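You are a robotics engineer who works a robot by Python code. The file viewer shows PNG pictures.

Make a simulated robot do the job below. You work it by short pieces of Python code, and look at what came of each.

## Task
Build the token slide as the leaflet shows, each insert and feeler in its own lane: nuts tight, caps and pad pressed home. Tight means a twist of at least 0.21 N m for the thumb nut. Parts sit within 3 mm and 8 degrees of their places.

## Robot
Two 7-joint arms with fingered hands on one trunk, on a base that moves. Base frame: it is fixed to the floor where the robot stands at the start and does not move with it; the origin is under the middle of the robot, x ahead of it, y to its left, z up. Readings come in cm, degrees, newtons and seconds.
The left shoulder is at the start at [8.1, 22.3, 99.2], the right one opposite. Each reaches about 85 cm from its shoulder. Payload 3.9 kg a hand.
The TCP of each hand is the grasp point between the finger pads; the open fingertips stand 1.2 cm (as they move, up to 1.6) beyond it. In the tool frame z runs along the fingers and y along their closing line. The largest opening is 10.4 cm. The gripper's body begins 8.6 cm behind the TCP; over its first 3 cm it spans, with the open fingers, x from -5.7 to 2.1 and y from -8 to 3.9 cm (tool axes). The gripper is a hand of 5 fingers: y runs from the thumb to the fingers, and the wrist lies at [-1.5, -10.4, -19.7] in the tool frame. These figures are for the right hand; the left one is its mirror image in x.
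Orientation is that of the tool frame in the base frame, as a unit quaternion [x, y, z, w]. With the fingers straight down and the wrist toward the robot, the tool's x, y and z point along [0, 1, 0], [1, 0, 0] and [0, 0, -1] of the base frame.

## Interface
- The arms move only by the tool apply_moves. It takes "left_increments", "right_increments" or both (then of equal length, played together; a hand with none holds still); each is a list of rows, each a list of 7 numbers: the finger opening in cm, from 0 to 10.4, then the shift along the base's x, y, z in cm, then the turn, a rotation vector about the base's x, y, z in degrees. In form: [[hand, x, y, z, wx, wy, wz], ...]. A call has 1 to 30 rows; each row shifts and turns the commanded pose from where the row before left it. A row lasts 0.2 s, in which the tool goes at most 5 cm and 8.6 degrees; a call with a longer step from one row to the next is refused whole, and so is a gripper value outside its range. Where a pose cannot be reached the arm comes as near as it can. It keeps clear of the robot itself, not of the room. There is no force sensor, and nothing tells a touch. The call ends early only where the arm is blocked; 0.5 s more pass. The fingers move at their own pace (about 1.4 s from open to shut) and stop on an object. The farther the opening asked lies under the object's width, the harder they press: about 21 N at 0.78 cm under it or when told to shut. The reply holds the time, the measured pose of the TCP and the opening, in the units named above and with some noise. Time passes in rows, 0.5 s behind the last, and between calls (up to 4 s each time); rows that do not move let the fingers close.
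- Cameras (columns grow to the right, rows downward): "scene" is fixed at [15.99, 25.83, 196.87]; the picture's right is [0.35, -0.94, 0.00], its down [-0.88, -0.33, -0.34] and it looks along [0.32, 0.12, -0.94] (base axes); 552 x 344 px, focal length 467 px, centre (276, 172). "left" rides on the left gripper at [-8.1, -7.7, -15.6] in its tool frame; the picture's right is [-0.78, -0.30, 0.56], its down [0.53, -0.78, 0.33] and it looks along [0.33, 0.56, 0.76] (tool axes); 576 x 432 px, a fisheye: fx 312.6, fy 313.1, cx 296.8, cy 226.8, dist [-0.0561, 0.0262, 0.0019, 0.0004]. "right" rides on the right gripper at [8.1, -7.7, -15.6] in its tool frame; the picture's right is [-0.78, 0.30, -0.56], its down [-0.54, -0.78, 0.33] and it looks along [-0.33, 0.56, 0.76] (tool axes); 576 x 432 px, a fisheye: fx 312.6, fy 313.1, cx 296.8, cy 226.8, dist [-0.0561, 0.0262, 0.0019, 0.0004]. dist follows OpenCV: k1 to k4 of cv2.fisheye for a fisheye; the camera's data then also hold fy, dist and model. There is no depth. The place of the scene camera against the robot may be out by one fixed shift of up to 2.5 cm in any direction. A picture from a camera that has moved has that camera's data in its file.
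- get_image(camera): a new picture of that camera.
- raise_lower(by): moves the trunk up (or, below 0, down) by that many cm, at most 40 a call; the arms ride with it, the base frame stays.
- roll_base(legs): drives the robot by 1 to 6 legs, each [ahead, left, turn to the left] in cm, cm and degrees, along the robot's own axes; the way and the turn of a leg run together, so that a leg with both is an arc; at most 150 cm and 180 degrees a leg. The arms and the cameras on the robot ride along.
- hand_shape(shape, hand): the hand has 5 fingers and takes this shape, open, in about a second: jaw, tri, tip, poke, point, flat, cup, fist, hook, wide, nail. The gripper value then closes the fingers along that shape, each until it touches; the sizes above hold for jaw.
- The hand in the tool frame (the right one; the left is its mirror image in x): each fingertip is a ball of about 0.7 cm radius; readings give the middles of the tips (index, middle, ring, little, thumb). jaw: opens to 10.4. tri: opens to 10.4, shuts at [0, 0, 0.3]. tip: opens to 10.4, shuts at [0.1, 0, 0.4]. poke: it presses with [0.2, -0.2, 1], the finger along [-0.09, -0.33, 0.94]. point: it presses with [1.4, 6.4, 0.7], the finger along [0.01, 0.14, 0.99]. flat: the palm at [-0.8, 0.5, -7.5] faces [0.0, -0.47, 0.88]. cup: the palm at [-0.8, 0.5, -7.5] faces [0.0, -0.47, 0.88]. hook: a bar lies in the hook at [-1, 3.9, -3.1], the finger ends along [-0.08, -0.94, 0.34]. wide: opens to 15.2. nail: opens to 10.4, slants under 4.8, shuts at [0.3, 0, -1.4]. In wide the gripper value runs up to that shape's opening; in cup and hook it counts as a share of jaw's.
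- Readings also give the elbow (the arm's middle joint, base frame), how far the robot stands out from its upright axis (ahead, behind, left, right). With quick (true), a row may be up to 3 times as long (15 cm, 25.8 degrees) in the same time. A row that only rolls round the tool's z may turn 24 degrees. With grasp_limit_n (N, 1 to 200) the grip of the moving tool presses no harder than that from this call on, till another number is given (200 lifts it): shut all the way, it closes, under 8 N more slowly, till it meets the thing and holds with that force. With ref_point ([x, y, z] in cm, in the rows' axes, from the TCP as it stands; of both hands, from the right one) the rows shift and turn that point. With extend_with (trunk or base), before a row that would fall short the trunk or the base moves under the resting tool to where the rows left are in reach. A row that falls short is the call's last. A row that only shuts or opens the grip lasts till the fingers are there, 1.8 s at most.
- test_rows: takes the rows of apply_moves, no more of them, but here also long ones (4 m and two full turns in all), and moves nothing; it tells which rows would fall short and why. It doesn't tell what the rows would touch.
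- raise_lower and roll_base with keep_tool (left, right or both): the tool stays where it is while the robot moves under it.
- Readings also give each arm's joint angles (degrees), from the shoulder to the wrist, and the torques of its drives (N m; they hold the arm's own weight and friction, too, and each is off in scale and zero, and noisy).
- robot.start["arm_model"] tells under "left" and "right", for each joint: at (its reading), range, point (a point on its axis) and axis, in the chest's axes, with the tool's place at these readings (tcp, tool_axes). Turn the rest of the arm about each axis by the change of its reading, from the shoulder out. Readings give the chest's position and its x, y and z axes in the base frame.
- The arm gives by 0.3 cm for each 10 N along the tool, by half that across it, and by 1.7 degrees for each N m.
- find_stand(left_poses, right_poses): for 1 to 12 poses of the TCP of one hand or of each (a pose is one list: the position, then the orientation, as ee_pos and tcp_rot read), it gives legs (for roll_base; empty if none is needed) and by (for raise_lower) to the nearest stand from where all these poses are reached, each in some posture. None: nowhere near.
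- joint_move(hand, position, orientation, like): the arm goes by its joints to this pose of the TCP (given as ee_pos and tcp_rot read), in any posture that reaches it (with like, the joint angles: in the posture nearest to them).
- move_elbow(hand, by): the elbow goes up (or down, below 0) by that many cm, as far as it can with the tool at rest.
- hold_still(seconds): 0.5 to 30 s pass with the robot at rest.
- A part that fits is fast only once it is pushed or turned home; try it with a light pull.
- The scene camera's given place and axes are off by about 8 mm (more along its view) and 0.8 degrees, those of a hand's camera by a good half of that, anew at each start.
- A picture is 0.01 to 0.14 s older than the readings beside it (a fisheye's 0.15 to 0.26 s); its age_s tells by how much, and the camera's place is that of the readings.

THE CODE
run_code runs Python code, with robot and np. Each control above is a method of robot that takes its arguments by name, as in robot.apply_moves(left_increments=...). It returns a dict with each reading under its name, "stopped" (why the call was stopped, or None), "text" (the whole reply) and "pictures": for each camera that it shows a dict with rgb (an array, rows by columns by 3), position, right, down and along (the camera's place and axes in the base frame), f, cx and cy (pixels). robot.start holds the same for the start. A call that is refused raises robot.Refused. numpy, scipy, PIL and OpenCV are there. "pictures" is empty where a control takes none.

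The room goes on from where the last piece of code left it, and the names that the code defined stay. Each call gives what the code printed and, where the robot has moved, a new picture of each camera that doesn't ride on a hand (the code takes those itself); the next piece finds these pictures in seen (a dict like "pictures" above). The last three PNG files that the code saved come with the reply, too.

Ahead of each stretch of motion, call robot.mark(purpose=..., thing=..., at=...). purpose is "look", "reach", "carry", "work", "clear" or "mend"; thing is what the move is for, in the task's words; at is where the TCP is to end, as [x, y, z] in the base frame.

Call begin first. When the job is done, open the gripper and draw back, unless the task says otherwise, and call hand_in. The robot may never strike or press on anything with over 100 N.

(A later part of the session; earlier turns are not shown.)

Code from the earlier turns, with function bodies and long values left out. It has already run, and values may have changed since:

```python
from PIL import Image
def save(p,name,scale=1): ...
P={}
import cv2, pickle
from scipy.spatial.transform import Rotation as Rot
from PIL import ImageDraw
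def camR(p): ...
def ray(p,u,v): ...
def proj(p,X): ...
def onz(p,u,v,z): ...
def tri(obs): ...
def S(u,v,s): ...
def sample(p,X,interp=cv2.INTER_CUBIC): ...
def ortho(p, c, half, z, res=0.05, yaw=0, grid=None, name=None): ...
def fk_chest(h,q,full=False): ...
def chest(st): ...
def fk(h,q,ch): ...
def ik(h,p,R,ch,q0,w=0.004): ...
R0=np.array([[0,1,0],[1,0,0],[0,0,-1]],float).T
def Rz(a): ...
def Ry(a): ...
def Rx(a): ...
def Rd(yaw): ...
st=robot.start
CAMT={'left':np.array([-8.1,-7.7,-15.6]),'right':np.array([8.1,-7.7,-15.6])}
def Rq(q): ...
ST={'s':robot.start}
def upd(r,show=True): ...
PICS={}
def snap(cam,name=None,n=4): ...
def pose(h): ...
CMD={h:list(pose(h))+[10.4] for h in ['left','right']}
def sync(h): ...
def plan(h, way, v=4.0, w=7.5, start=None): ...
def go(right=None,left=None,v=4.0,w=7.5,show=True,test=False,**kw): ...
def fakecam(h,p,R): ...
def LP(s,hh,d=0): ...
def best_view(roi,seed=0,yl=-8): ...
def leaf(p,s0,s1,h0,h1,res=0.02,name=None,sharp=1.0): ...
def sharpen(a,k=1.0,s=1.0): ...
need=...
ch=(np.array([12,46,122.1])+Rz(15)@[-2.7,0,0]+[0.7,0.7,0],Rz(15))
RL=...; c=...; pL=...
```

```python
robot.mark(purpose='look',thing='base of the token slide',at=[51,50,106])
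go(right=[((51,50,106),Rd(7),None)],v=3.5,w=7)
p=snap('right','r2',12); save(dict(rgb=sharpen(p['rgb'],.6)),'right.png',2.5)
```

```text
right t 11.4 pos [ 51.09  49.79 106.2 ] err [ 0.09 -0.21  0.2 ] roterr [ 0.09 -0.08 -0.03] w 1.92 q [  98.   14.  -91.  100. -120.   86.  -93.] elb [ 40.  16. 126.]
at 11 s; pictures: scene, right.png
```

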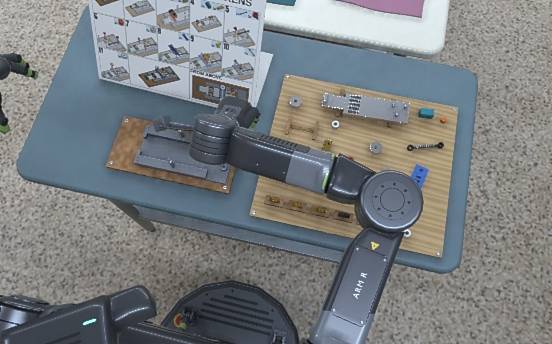

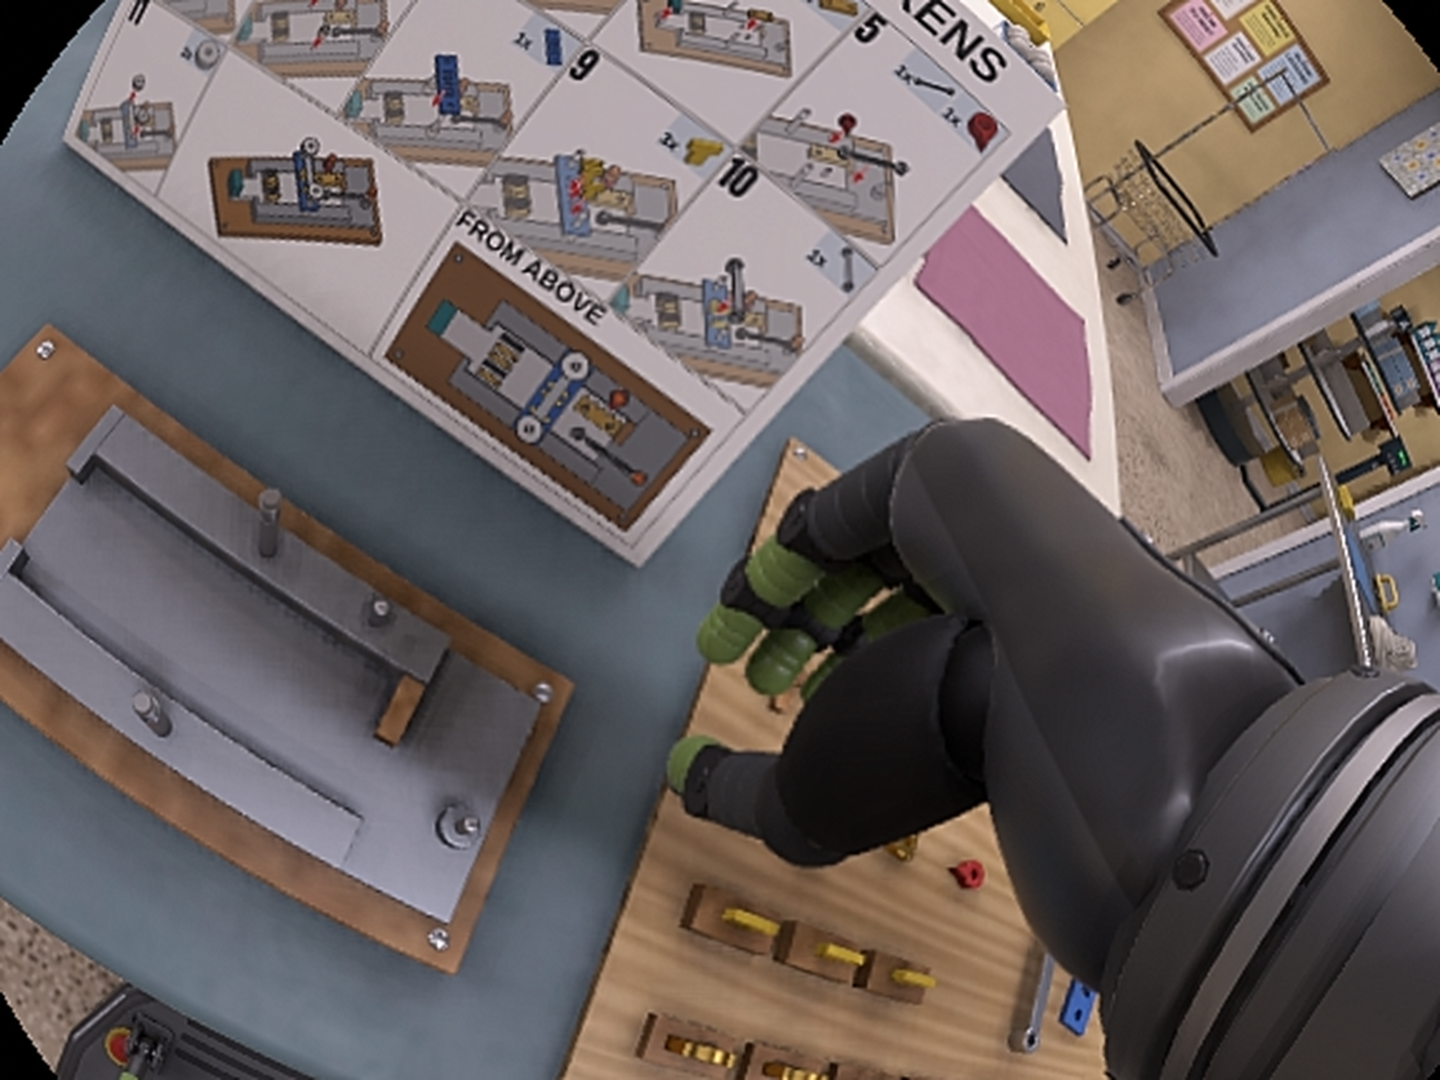

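```python
robot.mark(purpose='reach',thing='slide',at=[75,26,100])
r=upd(robot.roll_base(legs=[[9.3,3.5,8]],keep_tool='right'))
print(r['robot x, y, heading'],r['chest position'],r['stands out'])
sync('left');sync('right')
RL=Rz(-27)@Ry(-15)@R0; pL=np.array([30,82,110.])-RL@CAMT['left']
snap('left','l2',8); snap('right','r3',8)
go(left=[(pL,RL,1.0)],test=True)
# preview of the wrist flip
chh=chest(ST['s']); q0=np.array(ST['s']['right_joint angles'])
for tgt,yw in [((62,28,106),9),((60,25,112),9)]:
    q1,e=ik('right',tgt,Rd(yw),chh,[65,60,-70,93,53,-60,44],w=0.01); print(np.round(q1),e)
    for t in np.linspace(0,1,9):
        pp,R,pts=fk('right',q0+(q1-q0)*t,chh); print('  ',pp.round(),(pp+R@CAMT['right']).round(),R[:,2].round(1))
```

```text
t 14.2 stopped None
left [39.3, 95.03, 120.21] [0.609, 0.793, 0.0, 0.0] w 10.36 jaw q [4.0, 103.2, 21.9, 113.0, 95.4, -74.4, 28.6] elb [0.67, 98.83, 130.36]
right [50.92, 49.67, 106.26] [0.664, 0.748, 0.002, 0.0] w 1.92 jaw q [99.5, 29.7, -90.7, 128.1, -117.7, 98.1, -75.8] elb [50.52, 17.94, 126.45]
[11.77, 45.96, 14.6] [9.22, 45.43, 122.1] [46.9, 34.5, 61.4, 42.6]
7 rows: every row is in reach
left fingertips at the last pose, as now bent (base frame): [[48.7, 81.0, 98.2], [49.6, 82.4, 98.1], [50.4, 83.9, 98.6], [50.4, 85.6, 100.3], [38.9, 86.6, 95.3]]
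[ 86.  71. -77. 123.  62. -79.  59.] 0.003094879047509123
   [ 50.  49. 106.] [ 42.  56. 122.] [ 0.  0. -1.]
   [ 42.  53. 106.] [ 44.  55. 125.] [-0.5  0.4 -0.8]
   [ 37.  57. 112.] [ 49.  51. 125.] [-0.6  0.7 -0.3]
   [ 39.  60. 121.] [ 53.  47. 123.] [-0.3  0.9  0.2]
   [ 48.  59. 128.] [ 54.  43. 119.] [0.3 0.9 0.4]
   [ 59.  54. 128.] [ 52.  40. 117.] [0.8 0.6 0.1]
   [ 67.  46. 122.] [ 50.  39. 118.] [ 0.9  0.2 -0.4]
   [ 68.  36. 113.] [ 50.  37. 121.] [ 0.5  0.  -0.8]
   [ 62.  28. 106.] [ 53.  35. 122.] [-0.  0. -1.]
[ 97.  76. -76. 124.  72. -84.  54.] 0.0035292715163156587
   [ 50.  49. 106.] [ 42.  56. 122.] [ 0.  0. -1.]
   [ 42.  53. 106.] [ 44.  54. 125.] [-0.5  0.4 -0.8]
   [ 37.  57. 114.] [ 49.  51. 127.] [-0.6  0.7 -0.2]
   [ 40.  59. 124.] [ 53.  46. 126.] [-0.3  0.9  0.3]
   [ 49.  57. 132.] [ 54.  41. 123.] [0.3 0.8 0.5]
   [ 60.  51. 133.] [ 52.  38. 122.] [0.9 0.5 0.2]
   [ 68.  42. 128.] [ 50.  37. 123.] [ 0.9  0.2 -0.4]
   [ 67.  32. 119.] [ 50.  35. 126.] [ 0.6 -0.  -0.8]
   [ 60.  25. 112.] [ 51.  32. 128.] [-0.  0. -1.]
at 14 s; pictures: scene
```

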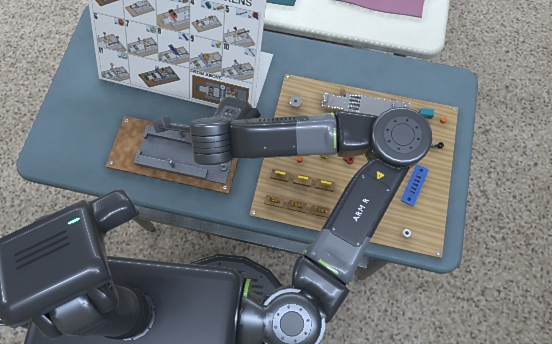

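```python
robot.mark(purpose='reach',thing='slide',at=[75,26,100])
go(right=[((54,22,106),Rd(7),None)],left=[(pL,RL,1.0)],v=4,w=7)
p=snap('right','r4',12); save(dict(rgb=sharpen(p['rgb'],.6)),'right.png',2.5)
p=snap('left','l3',12); save(dict(rgb=sharpen(p['rgb'],1.0)),'left.png',2.5)
chh=chest(ST['s']); q0=np.array(ST['s']['right_joint angles'])
for tgt,yw in [((69,15,106),9)]:
    q1,e=ik('right',tgt,Rd(yw),chh,[65,60,-70,93,53,-60,44],w=0.01); print(np.round(q1),e)
    for t in np.linspace(0,1,9):
        pp,R,pts=fk('right',q0+(q1-q0)*t,chh); print('  ',pp.round(),(pp+R@CAMT['right']).round(),R[:,2].round(1))
```

```text
right t 16.1 pos [ 53.97  21.88 106.08] err [-0.03 -0.12  0.08] roterr [ 0.43 -0.38  0.06] w 1.92 q [  98.   92.  -88.  139. -114.   75. -122.] elb [ 28.  -6. 122.]
left t 16.1 pos [43.89 84.04 96.99] err [-0.01  0.03  0.07] roterr [ 0.05 -0.22 -0.12] w 1.34 q [  0.  68.  -2. 120.  83. -48. -18.] elb [  1.  98. 110.]
[ 74.  79. -64. 103.  70. -69.  31.] 0.0008616722187885189
   [ 53.  21. 106.] [ 45.  28. 122.] [ 0.  0. -1.]
   [ 51.  31. 109.] [ 48.  28. 128.] [-0.2  0.6 -0.8]
   [ 52.  37. 118.] [ 54.  24. 131.] [-0.2  1.  -0.2]
   [ 58.  37. 127.] [ 60.  18. 130.] [0.1 0.9 0.4]
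   [ 66.  31. 132.] [ 62.  14. 124.] [0.6 0.5 0.7]
   [ 74.  23. 130.] [ 61.  14. 119.] [ 0.9 -0.   0.4]
   [ 77.  17. 123.] [ 59.  17. 117.] [ 0.9 -0.4 -0.2]
   [ 75.  14. 113.] [ 58.  21. 119.] [ 0.5 -0.3 -0.8]
   [ 69.  15. 106.] [ 60.  22. 122.] [ 0. -0. -1.]
at 16 s; pictures: scene, right.png, left.png
```

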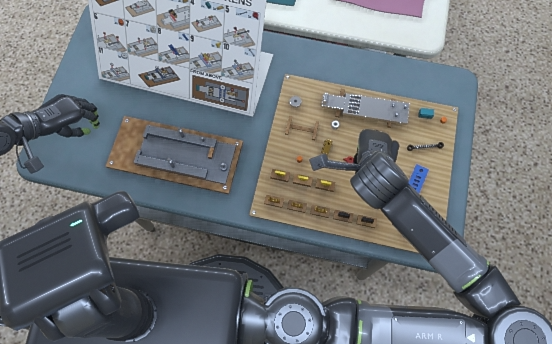

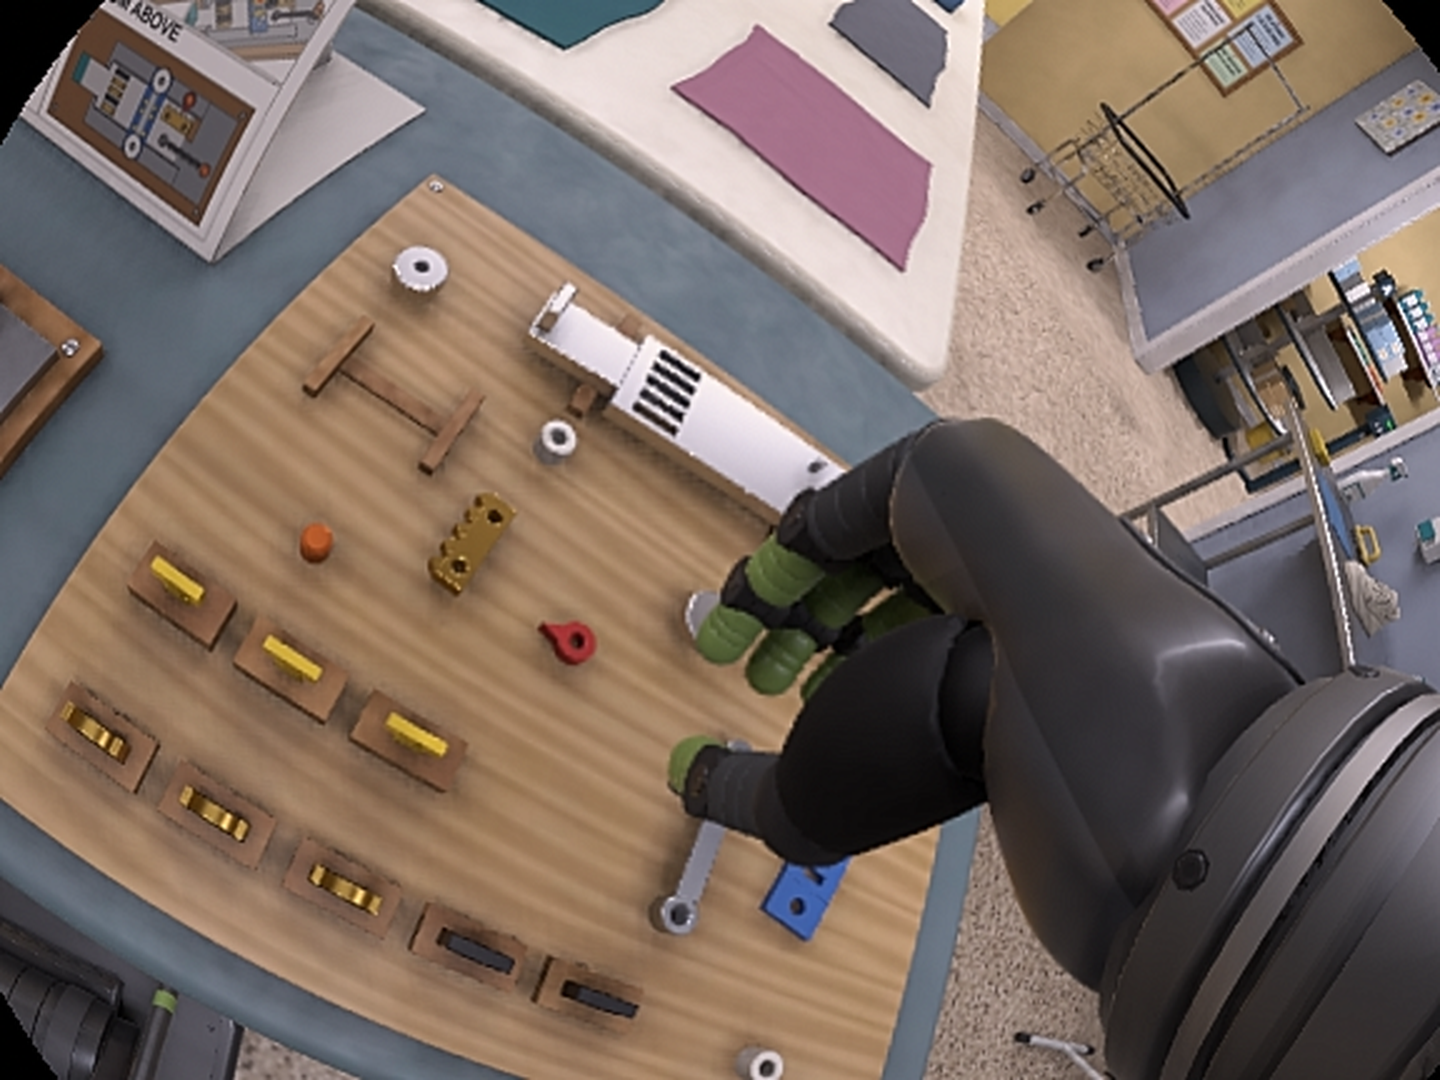

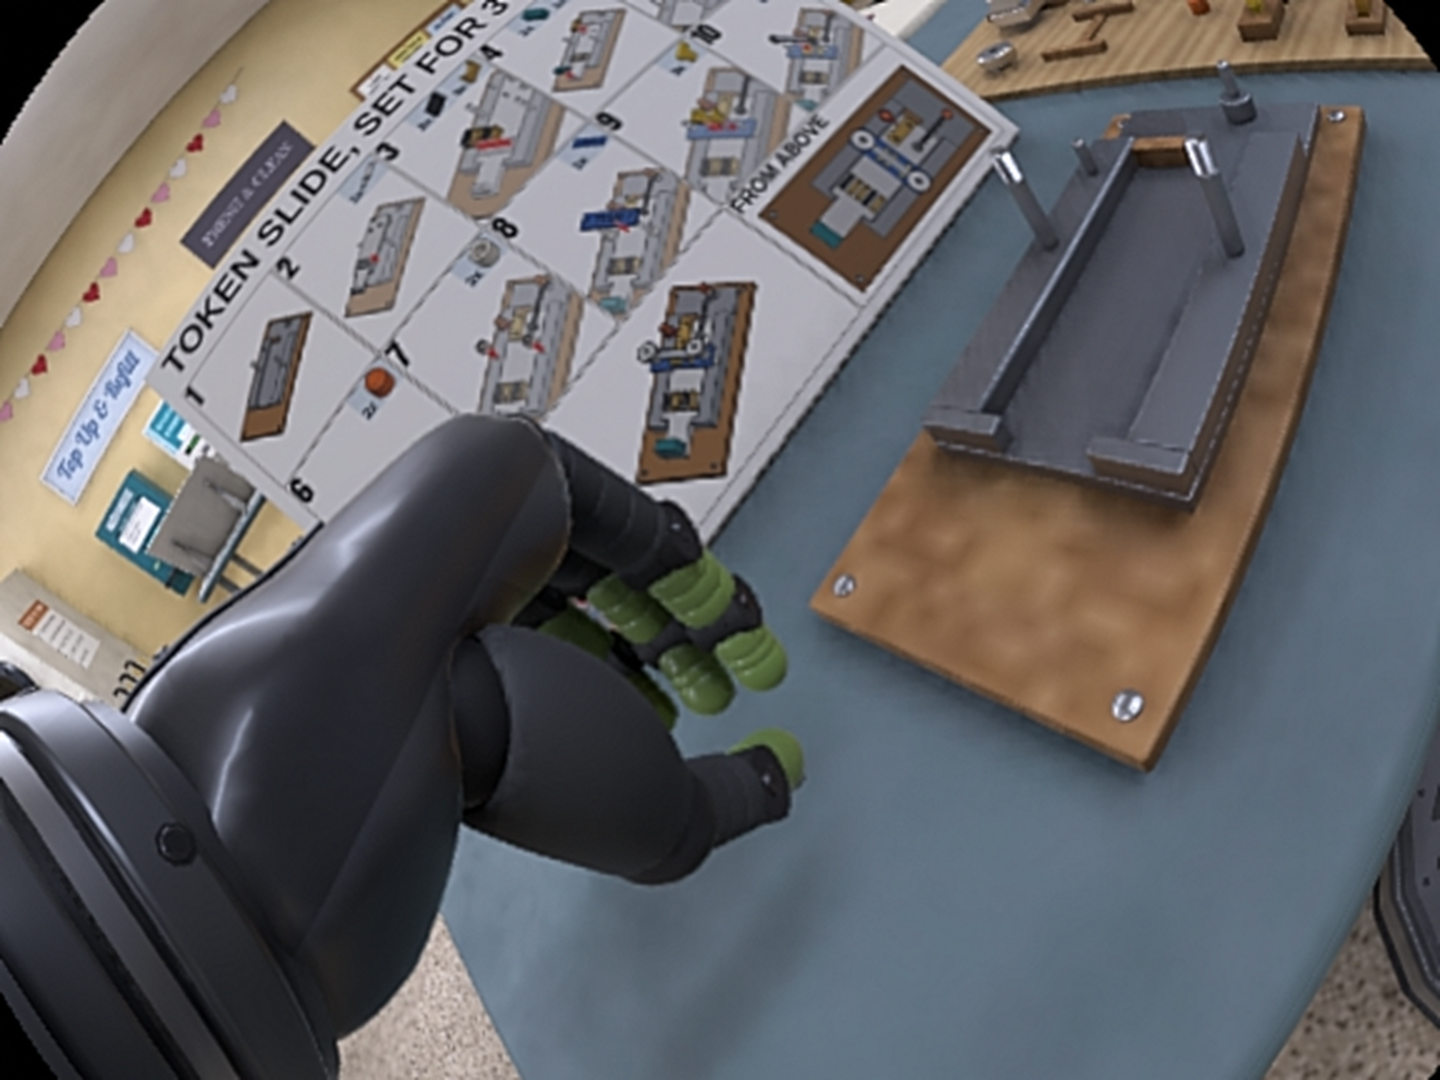

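```python
a=snap('right','r4b',12); b=snap('left','l3b',12)
for x,y in [(a,PICS['r4']),(b,PICS['l3'])]:
    print(x['position'],y['position'],x['along'],y['along'],x['age_s'],y['age_s'])
    g1=cv2.cvtColor(x['rgb'],cv2.COLOR_RGB2GRAY).astype(np.float32); g2=cv2.cvtColor(y['rgb'],cv2.COLOR_RGB2GRAY).astype(np.float32)
    sl=(slice(60,300),slice(20,260)) if x is a else (slice(20,300),slice(330,560))
    print(cv2.phaseCorrelate(g1[sl],g2[sl]),np.abs(g1-g2)[sl].mean())
r=robot.get_image(camera='right'); print(r.keys()); print(r['pictures']['right']['position'].tolist(), r['pictures']['right']['along'].tolist())
i1=r['pictures']['right']['rgb'].astype(float); i2=robot.get_image(camera='right')['pictures']['right']['rgb'].astype(float); print((i1-i2).std())
print(seen.keys()); print(ST['s']['right_ee_pos'],ST['s']['right_tcp_rot'])
```

```text
[ 45.23  28.88 121.64] [ 45.23  28.88 121.64] [ 0.6  -0.26 -0.76] [ 0.6  -0.26 -0.76] 0.249 0.249
((-0.000985056900489667, -0.0034960992821311265), 0.9979372435808181) 1.0411111
[ 29.85  82.05 109.85] [ 29.85  82.05 109.85] [ 0.81 -0.04 -0.59] [ 0.81 -0.04 -0.59] 0.23 0.23
((0.004112277403109488, 0.004744671837642045), 1.0016101903385586) 2.1083386
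dict_keys(['stopped', 'text', 'taken', 'pictures'])
[45.23, 28.88, 121.64] [0.596, -0.2607, -0.7595]
1.163151878557806
dict_keys(['scene'])
[53.97, 21.88, 106.08] [0.662, 0.749, 0.005, 0.0]
at 16 s; pictures: none, as the robot has not moved
```

```python
robot.mark(purpose='reach',thing='slide',at=[75,26,100])
r=upd(robot.joint_move(hand='right',position=[70,15,106],orientation=list(map(float,Rot.from_matrix(Rd(9)).as_quat())),like=[74,79,-64,103,70,-69,31]))
r=upd(robot.hand_shape(shape='tri',hand='right')); print(r['right_fingertips'])
sync('right'); CMD['right'][2]=10.4
p=snap('right','r5',12); save(dict(rgb=sharpen(p['rgb'],.6)),'right.png',2.5)
snap('left','l4',12); snap('scene','s3',12); None
```

```text
t 21.6 stopped None
left [44.01, 84.13, 96.95] [0.845, 0.519, 0.069, 0.112] w 0.84 jaw q [0.4, 67.9, -1.7, 120.1, 83.5, -48.5, -17.6] elb [1.8, 97.53, 109.34]
right [69.93, 15.03, 105.98] [0.649, 0.761, -0.001, 0.001] w 1.92 jaw q [78.0, 79.3, -67.7, 101.3, 72.0, -67.2, 29.4] elb [34.49, -4.15, 120.61]
t 22.5 stopped None
left [44.01, 84.13, 96.96] [0.845, 0.519, 0.069, 0.112] w 0.84 jaw q [0.4, 67.9, -1.7, 120.1, 83.5, -48.5, -17.6] elb [1.8, 97.53, 109.34]
right [69.92, 15.04, 105.99] [0.649, 0.761, -0.001, 0.001] w 9.68 tri q [78.0, 79.3, -67.7, 101.3, 72.0, -67.2, 29.4] elb [34.66, -4.08, 120.64]
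[[0.9, 5.81, 0.34], [-0.88, 5.81, 0.56], [-2.53, -0.83, -5.12], [-3.64, -0.91, -5.65], [0.0, -5.81, 0.19]]
at 23 s; pictures: scene, right.png
```

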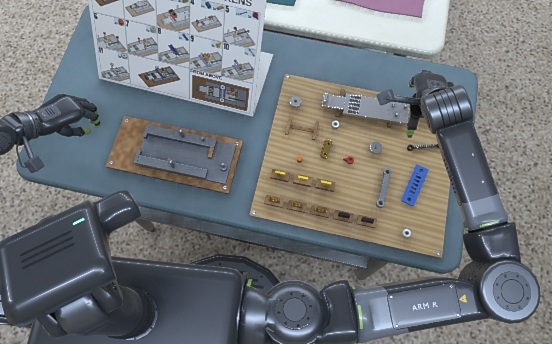

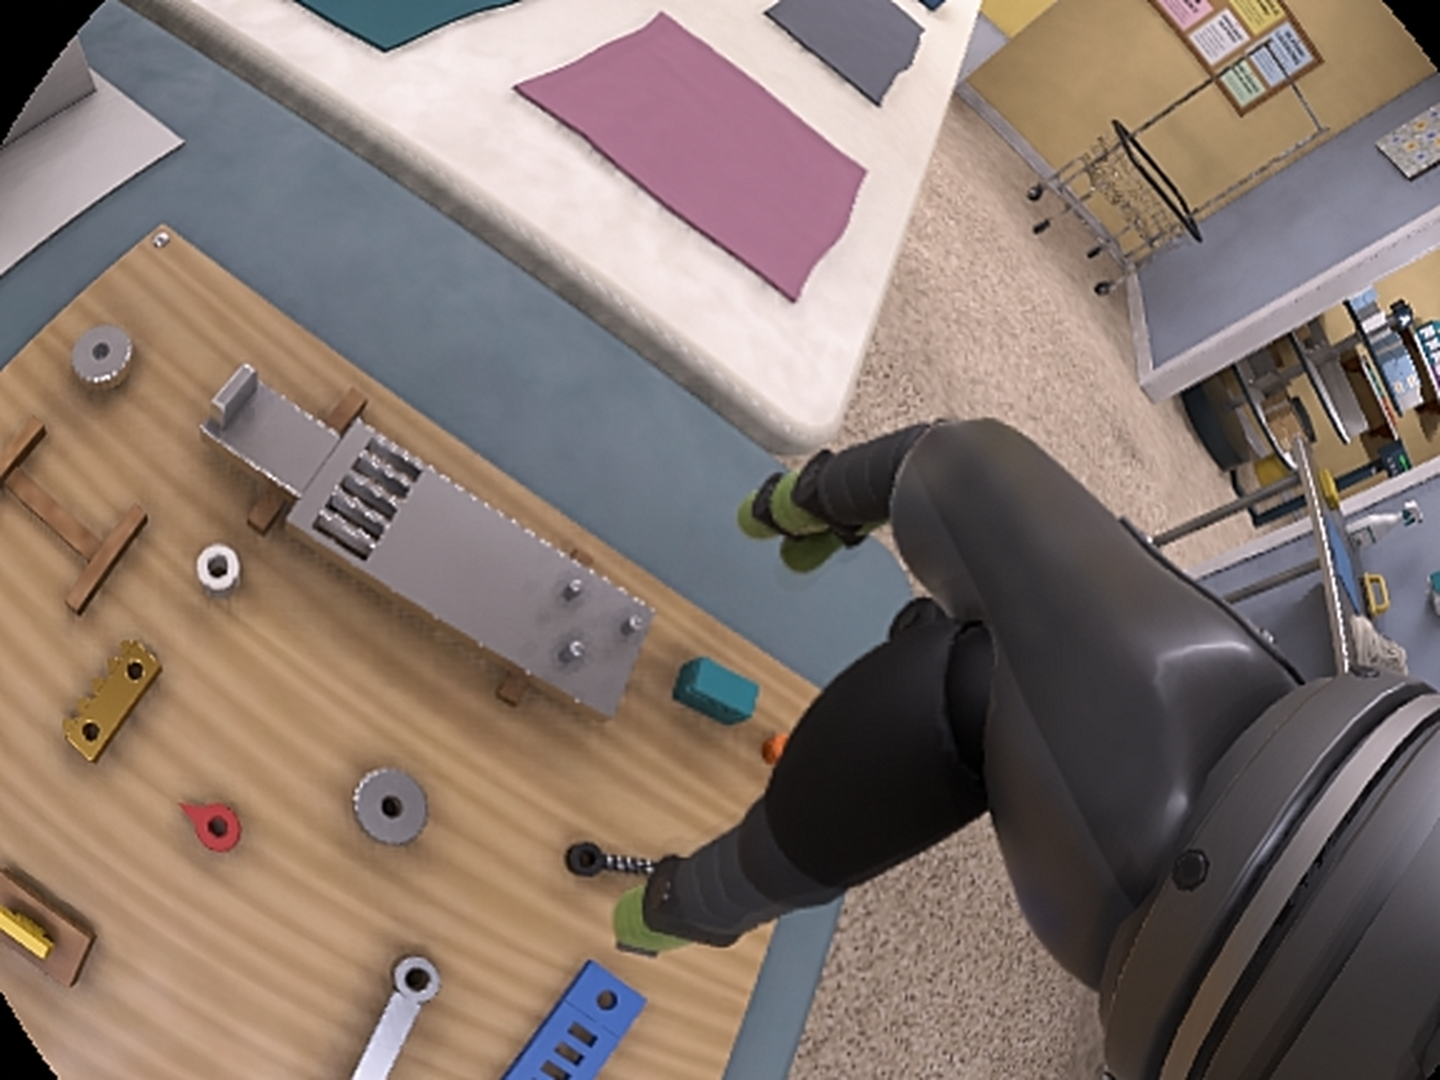

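```python
MAN={
'r1':(2.5,dict(fixFL=(96,374),fixFR=(461,629),fixNR=(371,806),trayFL=(687,449),trayNL=(472,942),nutA=(703,542),spA=(807,669),spB=(930,1046),leafBR=(541,538),leafTR=(861,160),leafBL=(97,205),linkN=(885,960))),
'l1':(2.5,dict(fixFL=(1049,558),fixNL=(1144,719),fixFR=(1376,316),nutA=(1333,125),leafBR=(1309,237),leafBL=(846,539),leafTL=(557,198))),
'r2':(2.5,dict(fixFL=(45,349),fixFR=(542,692),fixNR=(438,939),trayFL=(800,453),leafBR=(639,567),leafTR=(1066,100),leafBL=(63,140),pawl=(970,874))),
'r4':(2.5,dict(trayFL=(436,186),fixFR=(70,347),nutA=(422,266),spA=(558,436),pawl=(576,641),rackF=(495,516),rackN=(459,566),linkN=(678,914),spB=(766,1067),leafBR=(212,262),blueN=(797,905))),
'r5':(2.5,dict(trayFL=(161,240),nutA=(101,351),spA=(218,566),rackF=(135,670),rackN=(90,731),pawl=(217,826),nutB=(391,805),linkF=(415,978),blueF=(607,999),sprL=(585,859))),
'l3':(2.5,dict(fixFL=(844,584),fixNL=(1127,705),fixNR=(1336,116),leafBR=(1019,131),nutA=(996,55),leafTL=(146,381))),
'rB':(2,dict(leafTR=(666,237),leafBR=(516,795),spA=(754,735),pawl=(848,809))),
'r0':(2,dict(trayFL=(179,76),trayFR=(527,261),trayNR=(400,622),nutA=(160,118),nutB=(301,270),spA=(224,187),spB=(313,541),leafBR=(51,128),pawl=(219,284),linkF=(309,343),linkN=(259,428),blueF=(405,368),blueN=(348,439),sprL=(394,302),sprR=(473,321))),
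'l0':(2,dict(trayFL=(607,327),trayFR=(897,82),trayNL=(818,638),nutA=(659,340),nutB=(884,237),spA=(772,287),spB=(1125,302),leafBR=(615,459),leafTR=(380,224),fixNL=(466,796),fixFR=(637,538),fixNR=(702,652),pawl=(877,308),linkF=(958,246),linkN=(1025,309),blueF=(994,186),blueN=(1047,248),sprL=(930,180),sprR=(957,130))),
's2':(3,dict(trayFL=(863,231),trayFR=(1363,328),trayNR=(1315,761),trayNL=(762,636),nutA=(886,302),nutB=(1126,442),spA=(1005,372),spB=(1220,698),leafBR=(757,346),leafBL=(297,237),fixNL=(334,487),fixFL=(380,361),fixNR=(674,562),pawl=(1050,480),linkF=(1162,515),linkN=(1141,608),blueF=(1264,511),blueN=(1227,597),sprL=(1230,443),sprR=(1322,436))),
}
OBS=[]
for pn,(s,d) in MAN.items():
    for ln_,(u,v) in d.items(): OBS.append((pn,ln_,*S(u,v,s),1.0))
CAL={c:np.zeros(6) for c in ['left','right','scene']}; DPIC={}
def corr(p,cal=None,d=None):
    cal=CAL[p['cam']] if cal is None else cal
    M=camR(p); U,_,Vt=np.linalg.svd(M); M=U@Vt
    q=dict(p); pos=np.array(p['position'])+M@cal[:3]; M=M@Rot.from_rotvec(np.radians(cal[3:])).as_matrix()
    if d is not None: pos=pos+d[:3]; M=Rot.from_rotvec(np.radians(d[3:])).as_matrix()@M
    q['position']=pos; q['right'],q['down'],q['along']=M.T; return q
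def C(n,own=True): return corr(PICS[n],d=DPIC.get(n) if own else None)
def BA(OBS,sp=0.03,sr=0.06,verbose=True,LM0=None):
    from scipy.sparse import lil_matrix
    cnt={}
    for o in OBS: cnt[o[1]]=cnt.get(o[1],0)+1
    OBS=[o for o in OBS if cnt[o[1]]>=2]
    pics=sorted({o[0] for o in OBS}); lms=sorted({o[1] for o in OBS}); li={l:i for i,l in enumerate(lms)}; cams=['left','right','scene']
    CC={n:C(n) for n in pics}; byl={}
    for o in OBS: byl.setdefault(o[1],[]).append((CC[o[0]],o[2],o[3]))
    X0=np.array([LM0[l] if LM0 and l in LM0 else tri(byl[l])[0] for l in lms])
    x0=np.r_[np.concatenate([CAL[c] for c in cams]),np.concatenate([DPIC.get(n,np.zeros(6)) for n in pics]),X0.ravel()]
    G={n:(np.array([li[o[1]] for o in OBS if o[0]==n]),np.array([o[2:4] for o in OBS if o[0]==n]),np.array([o[4] for o in OBS if o[0]==n])) for n in pics}
    o1=18;o2=18+6*len(pics)
    def f(x):
        X=x[o2:].reshape(-1,3); r=[]
        for i,n in enumerate(pics):
            k=cams.index(PICS[n]['cam']); c=corr(PICS[n],x[6*k:6*k+6],x[o1+6*i:o1+6*i+6]); idx,uv,sg=G[n]
            e=(proj(c,X[idx])-uv)/sg[:,None]; m=np.linalg.norm(e,axis=1,keepdims=True)+1e-9
            r.append((e*np.sqrt(2*np.log1p(m*m/2))/m).ravel())
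        r.append(x[:12]/np.tile([.5]*3+[.5]*3,2)); r.append(x[12:18]/np.array([2]*3+[1]*3))
        for i,n in enumerate(pics):
            w=np.array([sp]*3+[sr]*3) if PICS[n]['cam']!='scene' else np.ones(6)*1e-3
            r.append(x[o1+6*i:o1+6*i+6]/(w*PICS[n].get('loose',1)))
        return np.concatenate(r)
    nres=len(f(x0)); J=lil_matrix((nres,len(x0)),dtype=int); k0=0
    for i,n in enumerate(pics):
        k=cams.index(PICS[n]['cam']); idx=G[n][0]
        J[k0:k0+2*len(idx),6*k:6*k+6]=1; J[k0:k0+2*len(idx),o1+6*i:o1+6*i+6]=1
        for j,l in enumerate(idx): J[k0+2*j:k0+2*j+2,o2+3*l:o2+3*l+3]=1
        k0+=2*len(idx)
    for j in range(o2): J[k0+j,j]=1
    # Gauss-Newton with sparse finite differences
    from scipy.optimize._numdiff import approx_derivative, group_columns
    import scipy.sparse as sps, scipy.sparse.linalg as spl
    J=J.tocsr(); grp=group_columns(J); x=x0.copy(); lam=1e-4; c0=(f(x)**2).sum()
    for it in range(40):
        r=f(x); Jm=approx_derivative(f,x,method='2-point',abs_step=1e-5,f0=r,sparsity=(J,grp)); H=(Jm.T@Jm).tocsc(); g=Jm.T@r
        while True:
            dx=spl.spsolve((H+lam*sps.diags(H.diagonal()+1e-6)).tocsc(),-g); c1=(f(x+dx)**2).sum()
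            if c1<=c0 or lam>1e3: break
            lam*=10
        x=x+dx; lam=max(lam/10,1e-9); done=c0-c1<1e-5*c0; c0=c1
        if done: break
    for k,c in enumerate(cams): CAL[c]=x[6*k:6*k+6]
    for i,n in enumerate(pics): DPIC[n]=x[o1+6*i:o1+6*i+6]
    LM={l:x[o2+3*i:o2+3*i+3] for l,i in li.items()}
    E=np.zeros((len(x),12));E[:12]=np.eye(12); cov=spl.splu((H+1e-9*sps.eye(len(x))).tocsc()).solve(E)[:12]
    if verbose:
        print('cost',round(c0,1),'n',nres-len(x),'iters',it)
        for k,c in enumerate(cams): print(c,CAL[c],np.sqrt(np.diag(cov))[6*k:6*k+6] if k<2 else '')
        for n in pics:
            idx,uv,sg=G[n]; e=np.linalg.norm(proj(C(n),x[o2:].reshape(-1,3)[idx])-uv,axis=1); print(n,len(idx),'med %.2f'%np.median(e),DPIC[n])
    return LM
LM=BA([o[:4]+(0.5,) for o in OBS])
for k,v in LM.items(): print(k,v)
```

```text
cost 145.1 n 149 iters 30
left [-0.13  0.25  0.33 -0.16  0.05 -0.19] [0.22 0.21 0.16 0.21 0.17 0.12]
right [-0.09  0.04 -0.86  0.09  0.51 -0.11] [0.16 0.21 0.21 0.14 0.13 0.08]
scene [-0.38  0.94 -0.33  0.16 -0.15 -0.09] 
l0 19 med 0.38 [-0.01 -0.01 -0.   -0.02  0.03 -0.01]
l1 7 med 0.40 [ 0.01 -0.   -0.    0.   -0.01 -0.04]
l3 6 med 1.34 [ 0.01  0.01  0.01 -0.   -0.02  0.06]
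r0 15 med 0.26 [ 0.02 -0.01  0.01 -0.03 -0.06 -0.03]
r1 12 med 0.35 [-0.01 -0.02 -0.   -0.09  0.05  0.01]
r2 8 med 0.24 [-0.    0.01 -0.    0.01  0.02  0.01]
r4 11 med 1.15 [-0.01  0.07 -0.    0.19  0.01  0.05]
r5 10 med 0.35 [ 0.01 -0.04  0.   -0.08 -0.02 -0.02]
rB 4 med 0.32 [-0.   -0.01 -0.    0.    0.   -0.02]
s2 20 med 0.29 [-0.  0. -0.  0. -0.  0.]
blueF [63.1   7.17 91.71]
blueN [55.12  7.99 91.74]
fixFL [50.31 79.59 91.05]
fixFR [54.21 51.27 91.12]
fixNL [38.83 78.14 90.78]
fixNR [42.66 49.69 91.09]
leafBL [58.98 92.46 89.99]
leafBR [62.88 50.57 90.35]
leafTL [ 74.41  93.7  116.28]
leafTR [ 77.35  52.34 116.7 ]
linkF [59.63 14.73 92.31]
linkN [51.67 13.98 92.18]
nutA [69.81 41.66 92.13]
nutB [64.74 19.14 92.3 ]
pawl [59.66 23.94 91.7 ]
rackF [61.91 30.03 91.99]
rackN [58.92 29.93 92.01]
spA [67.31 30.25 92.1 ]
spB [46.91  6.52 92.54]
sprL [67.92 11.17 91.59]
sprR [71.09  4.47 91.73]
trayFL [76.5  46.12 90.76]
trayFR [82.44  3.26 90.91]
trayNL [39.52 41.09 90.69]
trayNR [45.98 -2.33 88.48]
at 23 s; pictures: none, as the robot has not moved
```

```python
import time
for n,l in dict(r4=8,l3=8,rB=4,r2=4).items(): PICS[n]['loose']=l
HANDR=(np.array([(680,640),(730,490),(830,440),(970,400),(1060,440),(1310,665),(1440,670),(1440,1080),(1085,1080),(1075,990),(980,830),(730,955),(600,965),(600,890),(650,770)])/2.5).astype(np.int32)
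def valid_mask(p):
    h,w=p['rgb'].shape[:2]; m=np.full((h,w),255,np.uint8)
    if p['cam']!='scene':
        poly=HANDR.copy()
        if p['cam']=='left': poly[:,0]=593-poly[:,0]; poly[poly[:,0]<20,0]=0
        cv2.fillPoly(m,[poly],0); yy,xx=np.mgrid[:h,:w]; m[np.hypot(xx-297,yy-227)>318]=0
    m[:4]=0;m[-4:]=0;m[:,:4]=0;m[:,-4:]=0
    return m
def gray(p):
    if 'g' not in p: p['g']=cv2.GaussianBlur(cv2.cvtColor(p['rgb'],cv2.COLOR_RGB2GRAY).astype(np.float32),(0,0),0.7); p['m']=valid_mask(p)
    return p['g']
def rays(p,uv):
    x=(uv[...,0]-p['cx'])/p['f']; y=(uv[...,1]-p['cy'])/p.get('fy',p['f'])
    if p.get('model')=='fisheye':
        k=p['dist']; rd=np.hypot(x,y); th=rd.copy()
        for i in range(6):
            t2=th*th; th=th-(th*(1+k[0]*t2+k[1]*t2**2+k[2]*t2**3+k[3]*t2**4)-rd)/(1+3*k[0]*t2+5*k[1]*t2**2+7*k[2]*t2**3+9*k[3]*t2**4)
        s=np.sin(th)/np.maximum(rd,1e-9); d=np.stack([x*s,y*s,np.cos(th)],-1)
    else: d=np.stack([x,y,np.ones_like(x)],-1); d/=np.linalg.norm(d,axis=-1,keepdims=True)
    return d@camR(p).T
def samp(g,uv): 
    uv=uv.astype(np.float32); sh=uv.shape[:-1]; uv=uv.reshape(-1,sh[-1],2)
    return cv2.remap(g,uv[...,0],uv[...,1],cv2.INTER_CUBIC).reshape(sh)
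def nrm(a): a=a-a.mean((-1,-2),keepdims=True); return a/(np.sqrt((a*a).sum((-1,-2),keepdims=True))+1e-6)
def leafplane():
    A=np.array([LM[k] for k in ['leafBL','leafBR','leafTL','leafTR']]); c=A.mean(0); n=np.linalg.svd(A-c)[2][2]; return c,n*np.sign(-n[0])
def automatch(ref,others,nmax=120,tag='',thr=0.88,W=7):
    for n in [ref]+others: gray(PICS[n])
    pr=C(ref); cs={n:C(n) for n in others}; g=pr['g']; lc,lnn=leafplane()
    pts=cv2.goodFeaturesToTrack(g,600,0.004,9,mask=cv2.erode(pr['m'],np.ones((15,15))),blockSize=7)[:,0]
    du=np.stack(np.meshgrid(np.arange(-W,W+1),np.arange(-W,W+1)),-1).astype(float); out=[]; k=0
    for (u,v) in pts:
        uv=du+[u,v]; D=rays(pr,uv); o=pr['position']; d=D[W,W]; T=nrm(samp(g,uv))
        t=((lc-o)@lnn)/(d@lnn); X=o+t*d
        if t>0 and 90.5<X[2]<116 and 52.5<X[1]<92: hyp=[(lc+lnn*e,lnn) for e in (-.4,0,.4)]
        else:
            if d[2]>-.2: continue
            X=o+d*(91-o[2])/d[2]
            if 37-0.13*(X[1]-40)<X[0]<85 and -4<X[1]<85: hyp=[(np.array([0,0,z]),np.array([0,0,1.])) for z in np.arange(90.3,95,.3)]
            else: continue
        XX=np.array([o+D*(((c-o)@n)/(D@n))[...,None] for c,n in hyp]); sc_=[];UV={}
        for n,c in cs.items():
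            q=proj(c,XX); cen=q[len(hyp)//2,W,W]; h,w=c['m'].shape
            if not(8<cen[0]<w-8 and 8<cen[1]<h-8) or c['m'][int(cen[1]),int(cen[0])]==0: continue
            sz=np.linalg.svd(np.array([q[0,W,-1]-q[0,W,0],q[0,-1,W]-q[0,0,W]])/(2*W))[1]
            if sz[1]<0.5: continue
            UV[n]=q; sc_.append(np.maximum((nrm(samp(c['g'],q))*T).sum((1,2)),.3))
        if not UV: continue
        b=np.argmax(np.sum(sc_,0)); ob=[]
        for n,q in UV.items():
            q=q[b]; s=np.zeros(2); gg=cs[n]['g']
            for it in range(8):
                I=nrm(samp(gg,np.array([q+s,q+s+[.3,0],q+s-[.3,0],q+s+[0,.3],q+s-[0,.3]])))
                Jx=np.stack([(I[1]-I[2]).ravel(),(I[3]-I[4]).ravel()],1)/.6; H=Jx.T@Jx
                ds=np.linalg.solve(H+1e-6*np.eye(2),Jx.T@(T-I[0]).ravel()); s+=np.clip(ds,-1,1)
                if np.abs(ds).max()<.01: break
            nc=(I[0]*T).sum(); ev=np.linalg.eigvalsh(H)[0]
            if nc>thr and np.linalg.norm(s)<3 and ev>0.015: ob.append((n,'%s%s_%d'%(tag,ref,k),*(q[W,W]+s),float(np.clip(0.15+1.5*(1-nc)+0.004/ev,0.15,0.7))))
        if ob: out+=ob+[(ref,ob[0][1],float(u),float(v),0.2)]; k+=1
        if k>=nmax: break
    return out
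OM=[o[:4]+(0.7,) for o in OBS]
LM=BA(OM,verbose=False)
names=['r0','l0','r1','l1','rB','r2','r3','l2','r4','l4','r5']
t0=time.time(); AUTO=[]
for ref in ['r0','l0','r1','l1','r2','r4','l4','r5']:
    a=automatch(ref,[n for n in names if n!=ref],nmax=70); AUTO+=a; print(ref,len(a),time.time()-t0)
LM=BA(OM+AUTO); print(time.time()-t0)
```

```text
r0 207 1.9813268184661865
l0 215 3.8693552017211914
r1 344 4.847054958343506
l1 326 5.79937481880188
r2 374 6.834138631820679
r4 281 8.532716035842896
l4 359 9.751374959945679
r5 151 11.618014574050903
cost 781.7 n 3004 iters 28
left [-0.22 -0.09  0.29 -0.42 -0.04  0.05] [0.17 0.08 0.12 0.07 0.06 0.06]
right [ 0.17  0.05 -0.7   0.29  0.05  0.05] [0.08 0.14 0.16 0.07 0.06 0.06]
scene [-0.24  0.31 -0.34 -0.07 -0.32 -0.04] 
l0 239 med 0.12 [-0.03  0.03  0.01  0.06  0.06  0.03]
l1 254 med 0.06 [ 0.04 -0.06 -0.   -0.06 -0.05 -0.07]
l2 188 med 0.04 [-0.02  0.05  0.04  0.09 -0.01 -0.  ]
l3 6 med 0.20 [ 0.01 -0.01  0.07 -0.18 -0.13  0.57]
l4 218 med 0.04 [ 0.01 -0.02 -0.05 -0.06  0.06  0.01]
r0 194 med 0.08 [ 0.01 -0.   -0.   -0.02 -0.04  0.  ]
r1 323 med 0.05 [-0.05 -0.11  0.06 -0.06  0.03 -0.01]
r2 222 med 0.04 [-0.09  0.11  0.16  0.02 -0.01 -0.03]
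r3 212 med 0.05 [ 0.05  0.07 -0.09 -0.02  0.01 -0.04]
r4 208 med 0.10 [-0.01  0.52  0.03  0.07  0.1  -0.12]
r5 107 med 0.07 [-0.    0.04  0.02  0.1   0.    0.06]
rB 178 med 0.09 [-0.07 -0.02 -0.11 -0.02  0.03 -0.16]
s2 20 med 0.25 [-0.  0.  0.  0.  0.  0.]
21.428860902786255
at 23 s; pictures: none, as the robot has not moved
```

```python
def toolcam(h,cal=None):
    # the camera in the tool frame, as calibrated
    c=dict(P[h]); c['cam']=h; c['position']=CAMT0[h]; c['right'],c['down'],c['along']=CAMR0[h].T; return corr(c,cal)
# nominal mount from the readings (mean over pictures where both are known)
CAMT0={};CAMR0={}
for h,lst in {'right':[(st,'r0'),(ST['s'],'r5')],'left':[(st,'l0'),(ST['s'],'l4')]}.items():
    ts=[];Rs=[]
    for s_,n in lst:
        R=Rq(s_[h+'_tcp_rot']); ts.append(R.T@(PICS[n]['position']-s_[h+'_ee_pos'])); Rs.append(R.T@camR(PICS[n]))
    print(h,ts,Rot.from_matrix(Rs[0]@Rs[1].T).as_rotvec(degrees=True))
    CAMT0[h]=np.mean(ts,0); CAMR0[h]=Rot.from_matrix(Rs).mean().as_matrix()
def crop(p,uv,half=50,s=8,sharp=0.8):
    u0,v0=uv[0]-half,uv[1]-half; n=int(2*half*s)
    U,V=np.meshgrid(u0+np.arange(n)/s,v0+np.arange(n)/s)
    im=Image.fromarray(cv2.remap(sharpen(p['rgb'],sharp),U.astype(np.float32),V.astype(np.float32),cv2.INTER_CUBIC))
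    return im,(lambda q:(np.asarray(q)-[u0,v0])*s)
def sphere(c,X,r,n=40):
    d=X-c['position']; L=np.linalg.norm(d); d/=L; a=np.cross(d,[.3,.5,.8]);a/=np.linalg.norm(a);b=np.cross(d,a); t=np.linspace(0,2*np.pi,n)[:,None]
    return X+r*(np.cos(t)*a+np.sin(t)*b)
def hcat(ims,name=None,cols=None):
    cols=cols or len(ims); w=max(i.width for i in ims); h=max(i.height for i in ims); rows=-(-len(ims)//cols)
    o=Image.new('RGB',(w*cols,h*rows))
    for k,i in enumerate(ims): o.paste(i,(w*(k%cols),h*(k//cols)))
    if name: o.save(name)
    return o
tc=toolcam('right'); tc0=toolcam('right',np.zeros(6)); ims=[]
for n,tips in [('r5',ST['s']['right_fingertips']),('r1',st['right_fingertips'])]:
    for k in (0,4):
        im,f=crop(PICS[n],proj(tc,np.array(tips[k],float)),28,9); d=ImageDraw.Draw(im)
        for t in tips:
            for cc,col in ((tc,'red'),(tc0,'cyan')): d.line([tuple(x) for x in f(proj(cc,sphere(cc,np.array(t,float),.7)))],fill=col)
        ims.append(im)
hcat(ims,'a.png',2); None
```

```text
right [array([  7.92,  -7.71, -15.48]), array([  8.02,  -7.66, -15.64])] [ 0.12  0.01 -0.04]
left [array([ -8.16,  -7.79, -15.54]), array([ -8.18,  -7.79, -15.57])] [ 0.06 -0.24 -0.31]
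at 23 s; pictures: a.png
```

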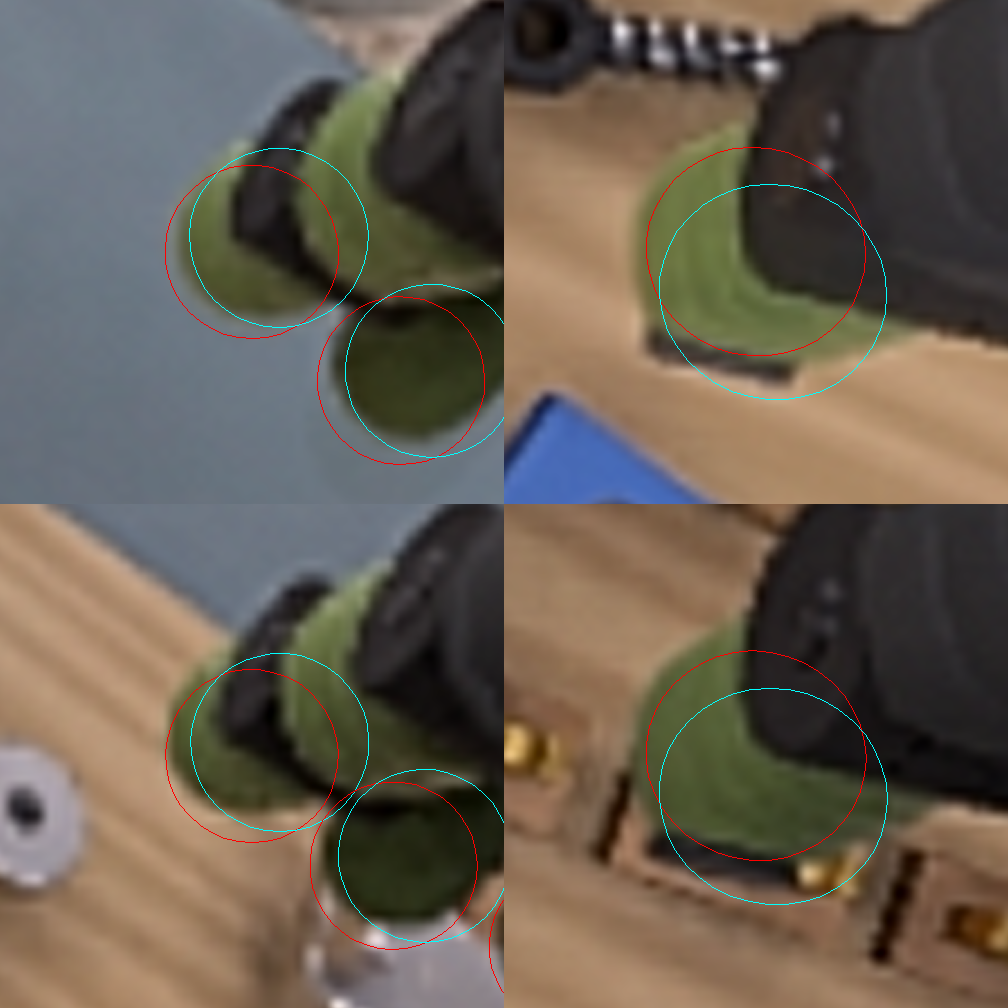

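```python
for k in ['fixFL','fixFR','fixNL','fixNR','trayFL','trayFR','trayNL','trayNR']: print(k,LM[k])
v=(LM['fixFL']-LM['fixFR'])+(LM['fixNL']-LM['fixNR']); TH=np.degrees(np.arctan2(v[1],v[0]))-90
O=np.mean([LM[k] for k in ['fixFL','fixFR','fixNL','fixNR']],0)*[1,1,0]; print(TH,O)
RF=Rz(TH)
def W(a,b=None,z=None):
    x=np.asarray(a,float) if b is None else np.array([a,b,z],float); return x@RF.T+O
def F(x): return (np.asarray(x,float)-O)@RF
for nm,(u1,v1),(u2,v2) in [('studF top',(269,496),(1003,158)),('studF base',(268,551),(1047,245)),('studN top',(145,702),(1198,143)),('studN base',(160,728),(1233,252)),('pin top',(381,608),(1080,143)),('post top',(472,824),(1223,65)),('farrail LF',(115,405),(924,428)),('nearrail RN',(345,862),(1302,133))]:
    X,e=tri([(C('r2'),*S(u1,v1,2.5)),(C('l3'),*S(u2,v2,2.5))]); print(nm,F(X),e)
def fortho(p,a0,a1,b0,b1,z,res=0.02,grid=1.0,sharp=.8,label=''):
    a=np.arange(a1,a0,-res); b=np.arange(b1,b0,-res); A,B=np.meshgrid(a,b,indexing='ij')
    q=dict(p); q['rgb']=sharpen(p['rgb'],sharp)
    im=Image.fromarray(sample(q,W(np.stack([A,B,np.full_like(A,z)],-1)))); d=ImageDraw.Draw(im)
    if grid:
        ga=np.arange(np.ceil(a0/grid)*grid,a1,grid); gb=np.arange(np.ceil(b0/grid)*grid,b1,grid)
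        for x in ga:
            d.text((1,(a1-x)/res-5),'%g'%round(x,2),fill=(255,255,0))
            for y in gb:
                r,c=(a1-x)/res,(b1-y)/res; d.line([(c-3,r),(c+3,r)],fill=(255,0,0)); d.line([(c,r-3),(c,r+3)],fill=(255,0,0))
        for y in gb: d.text(((b1-y)/res-5,1),'%g'%round(y,2),fill=(255,255,0))
    d.text((im.width-90,im.height-12),label+' z=%.2f'%z,fill=(0,255,255))
    return im
hcat([fortho(C(n),-6,6,-15,11,92.4,0.0165,label=n) for n in ['r3','l4']],'a.png',1); None
```

```text
fixFL [50.3  79.66 91.54]
fixFR [54.19 51.45 91.49]
fixNL [38.86 78.13 91.44]
fixNR [42.74 49.88 91.38]
trayFL [76.39 46.36 91.03]
trayFR [82.52  3.52 90.79]
trayNL [39.58 41.27 91.01]
trayNR [46.06 -2.09 88.6 ]
7.839547226371394 [46.52 64.78  0.  ]
studF top [ 4.   -1.24 97.78] [array([-0.2,  1.7]), array([-1.5, -0. ])]
studF base [ 4.05 -1.32 93.38] [array([ 0.1, -1.2]), array([ 1.1, -0. ])]
studN top [-3.96 -1.32 97.67] [array([-0.1,  0.8]), array([-0.7,  0.1])]
studN base [-4.02 -1.23 93.33] [array([ 0.1, -0.9]), array([ 0.9, -0.1])]
pin top [ 3.97 -6.53 94.98] [array([-0.1,  0.6]), array([-0.5,  0. ])]
post top [ -1.36 -13.03  94.87] [array([-0. ,  0.4]), array([-0.3,  0.1])]
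farrail LF [ 5.13  8.27 93.04] [array([-0.1,  0.8]), array([-0.9, -0.1])]
nearrail RN [-4.93 -9.64 93.1 ] [array([-0.3,  2.4]), array([-2. ,  0.3])]
at 23 s; pictures: a.png
```

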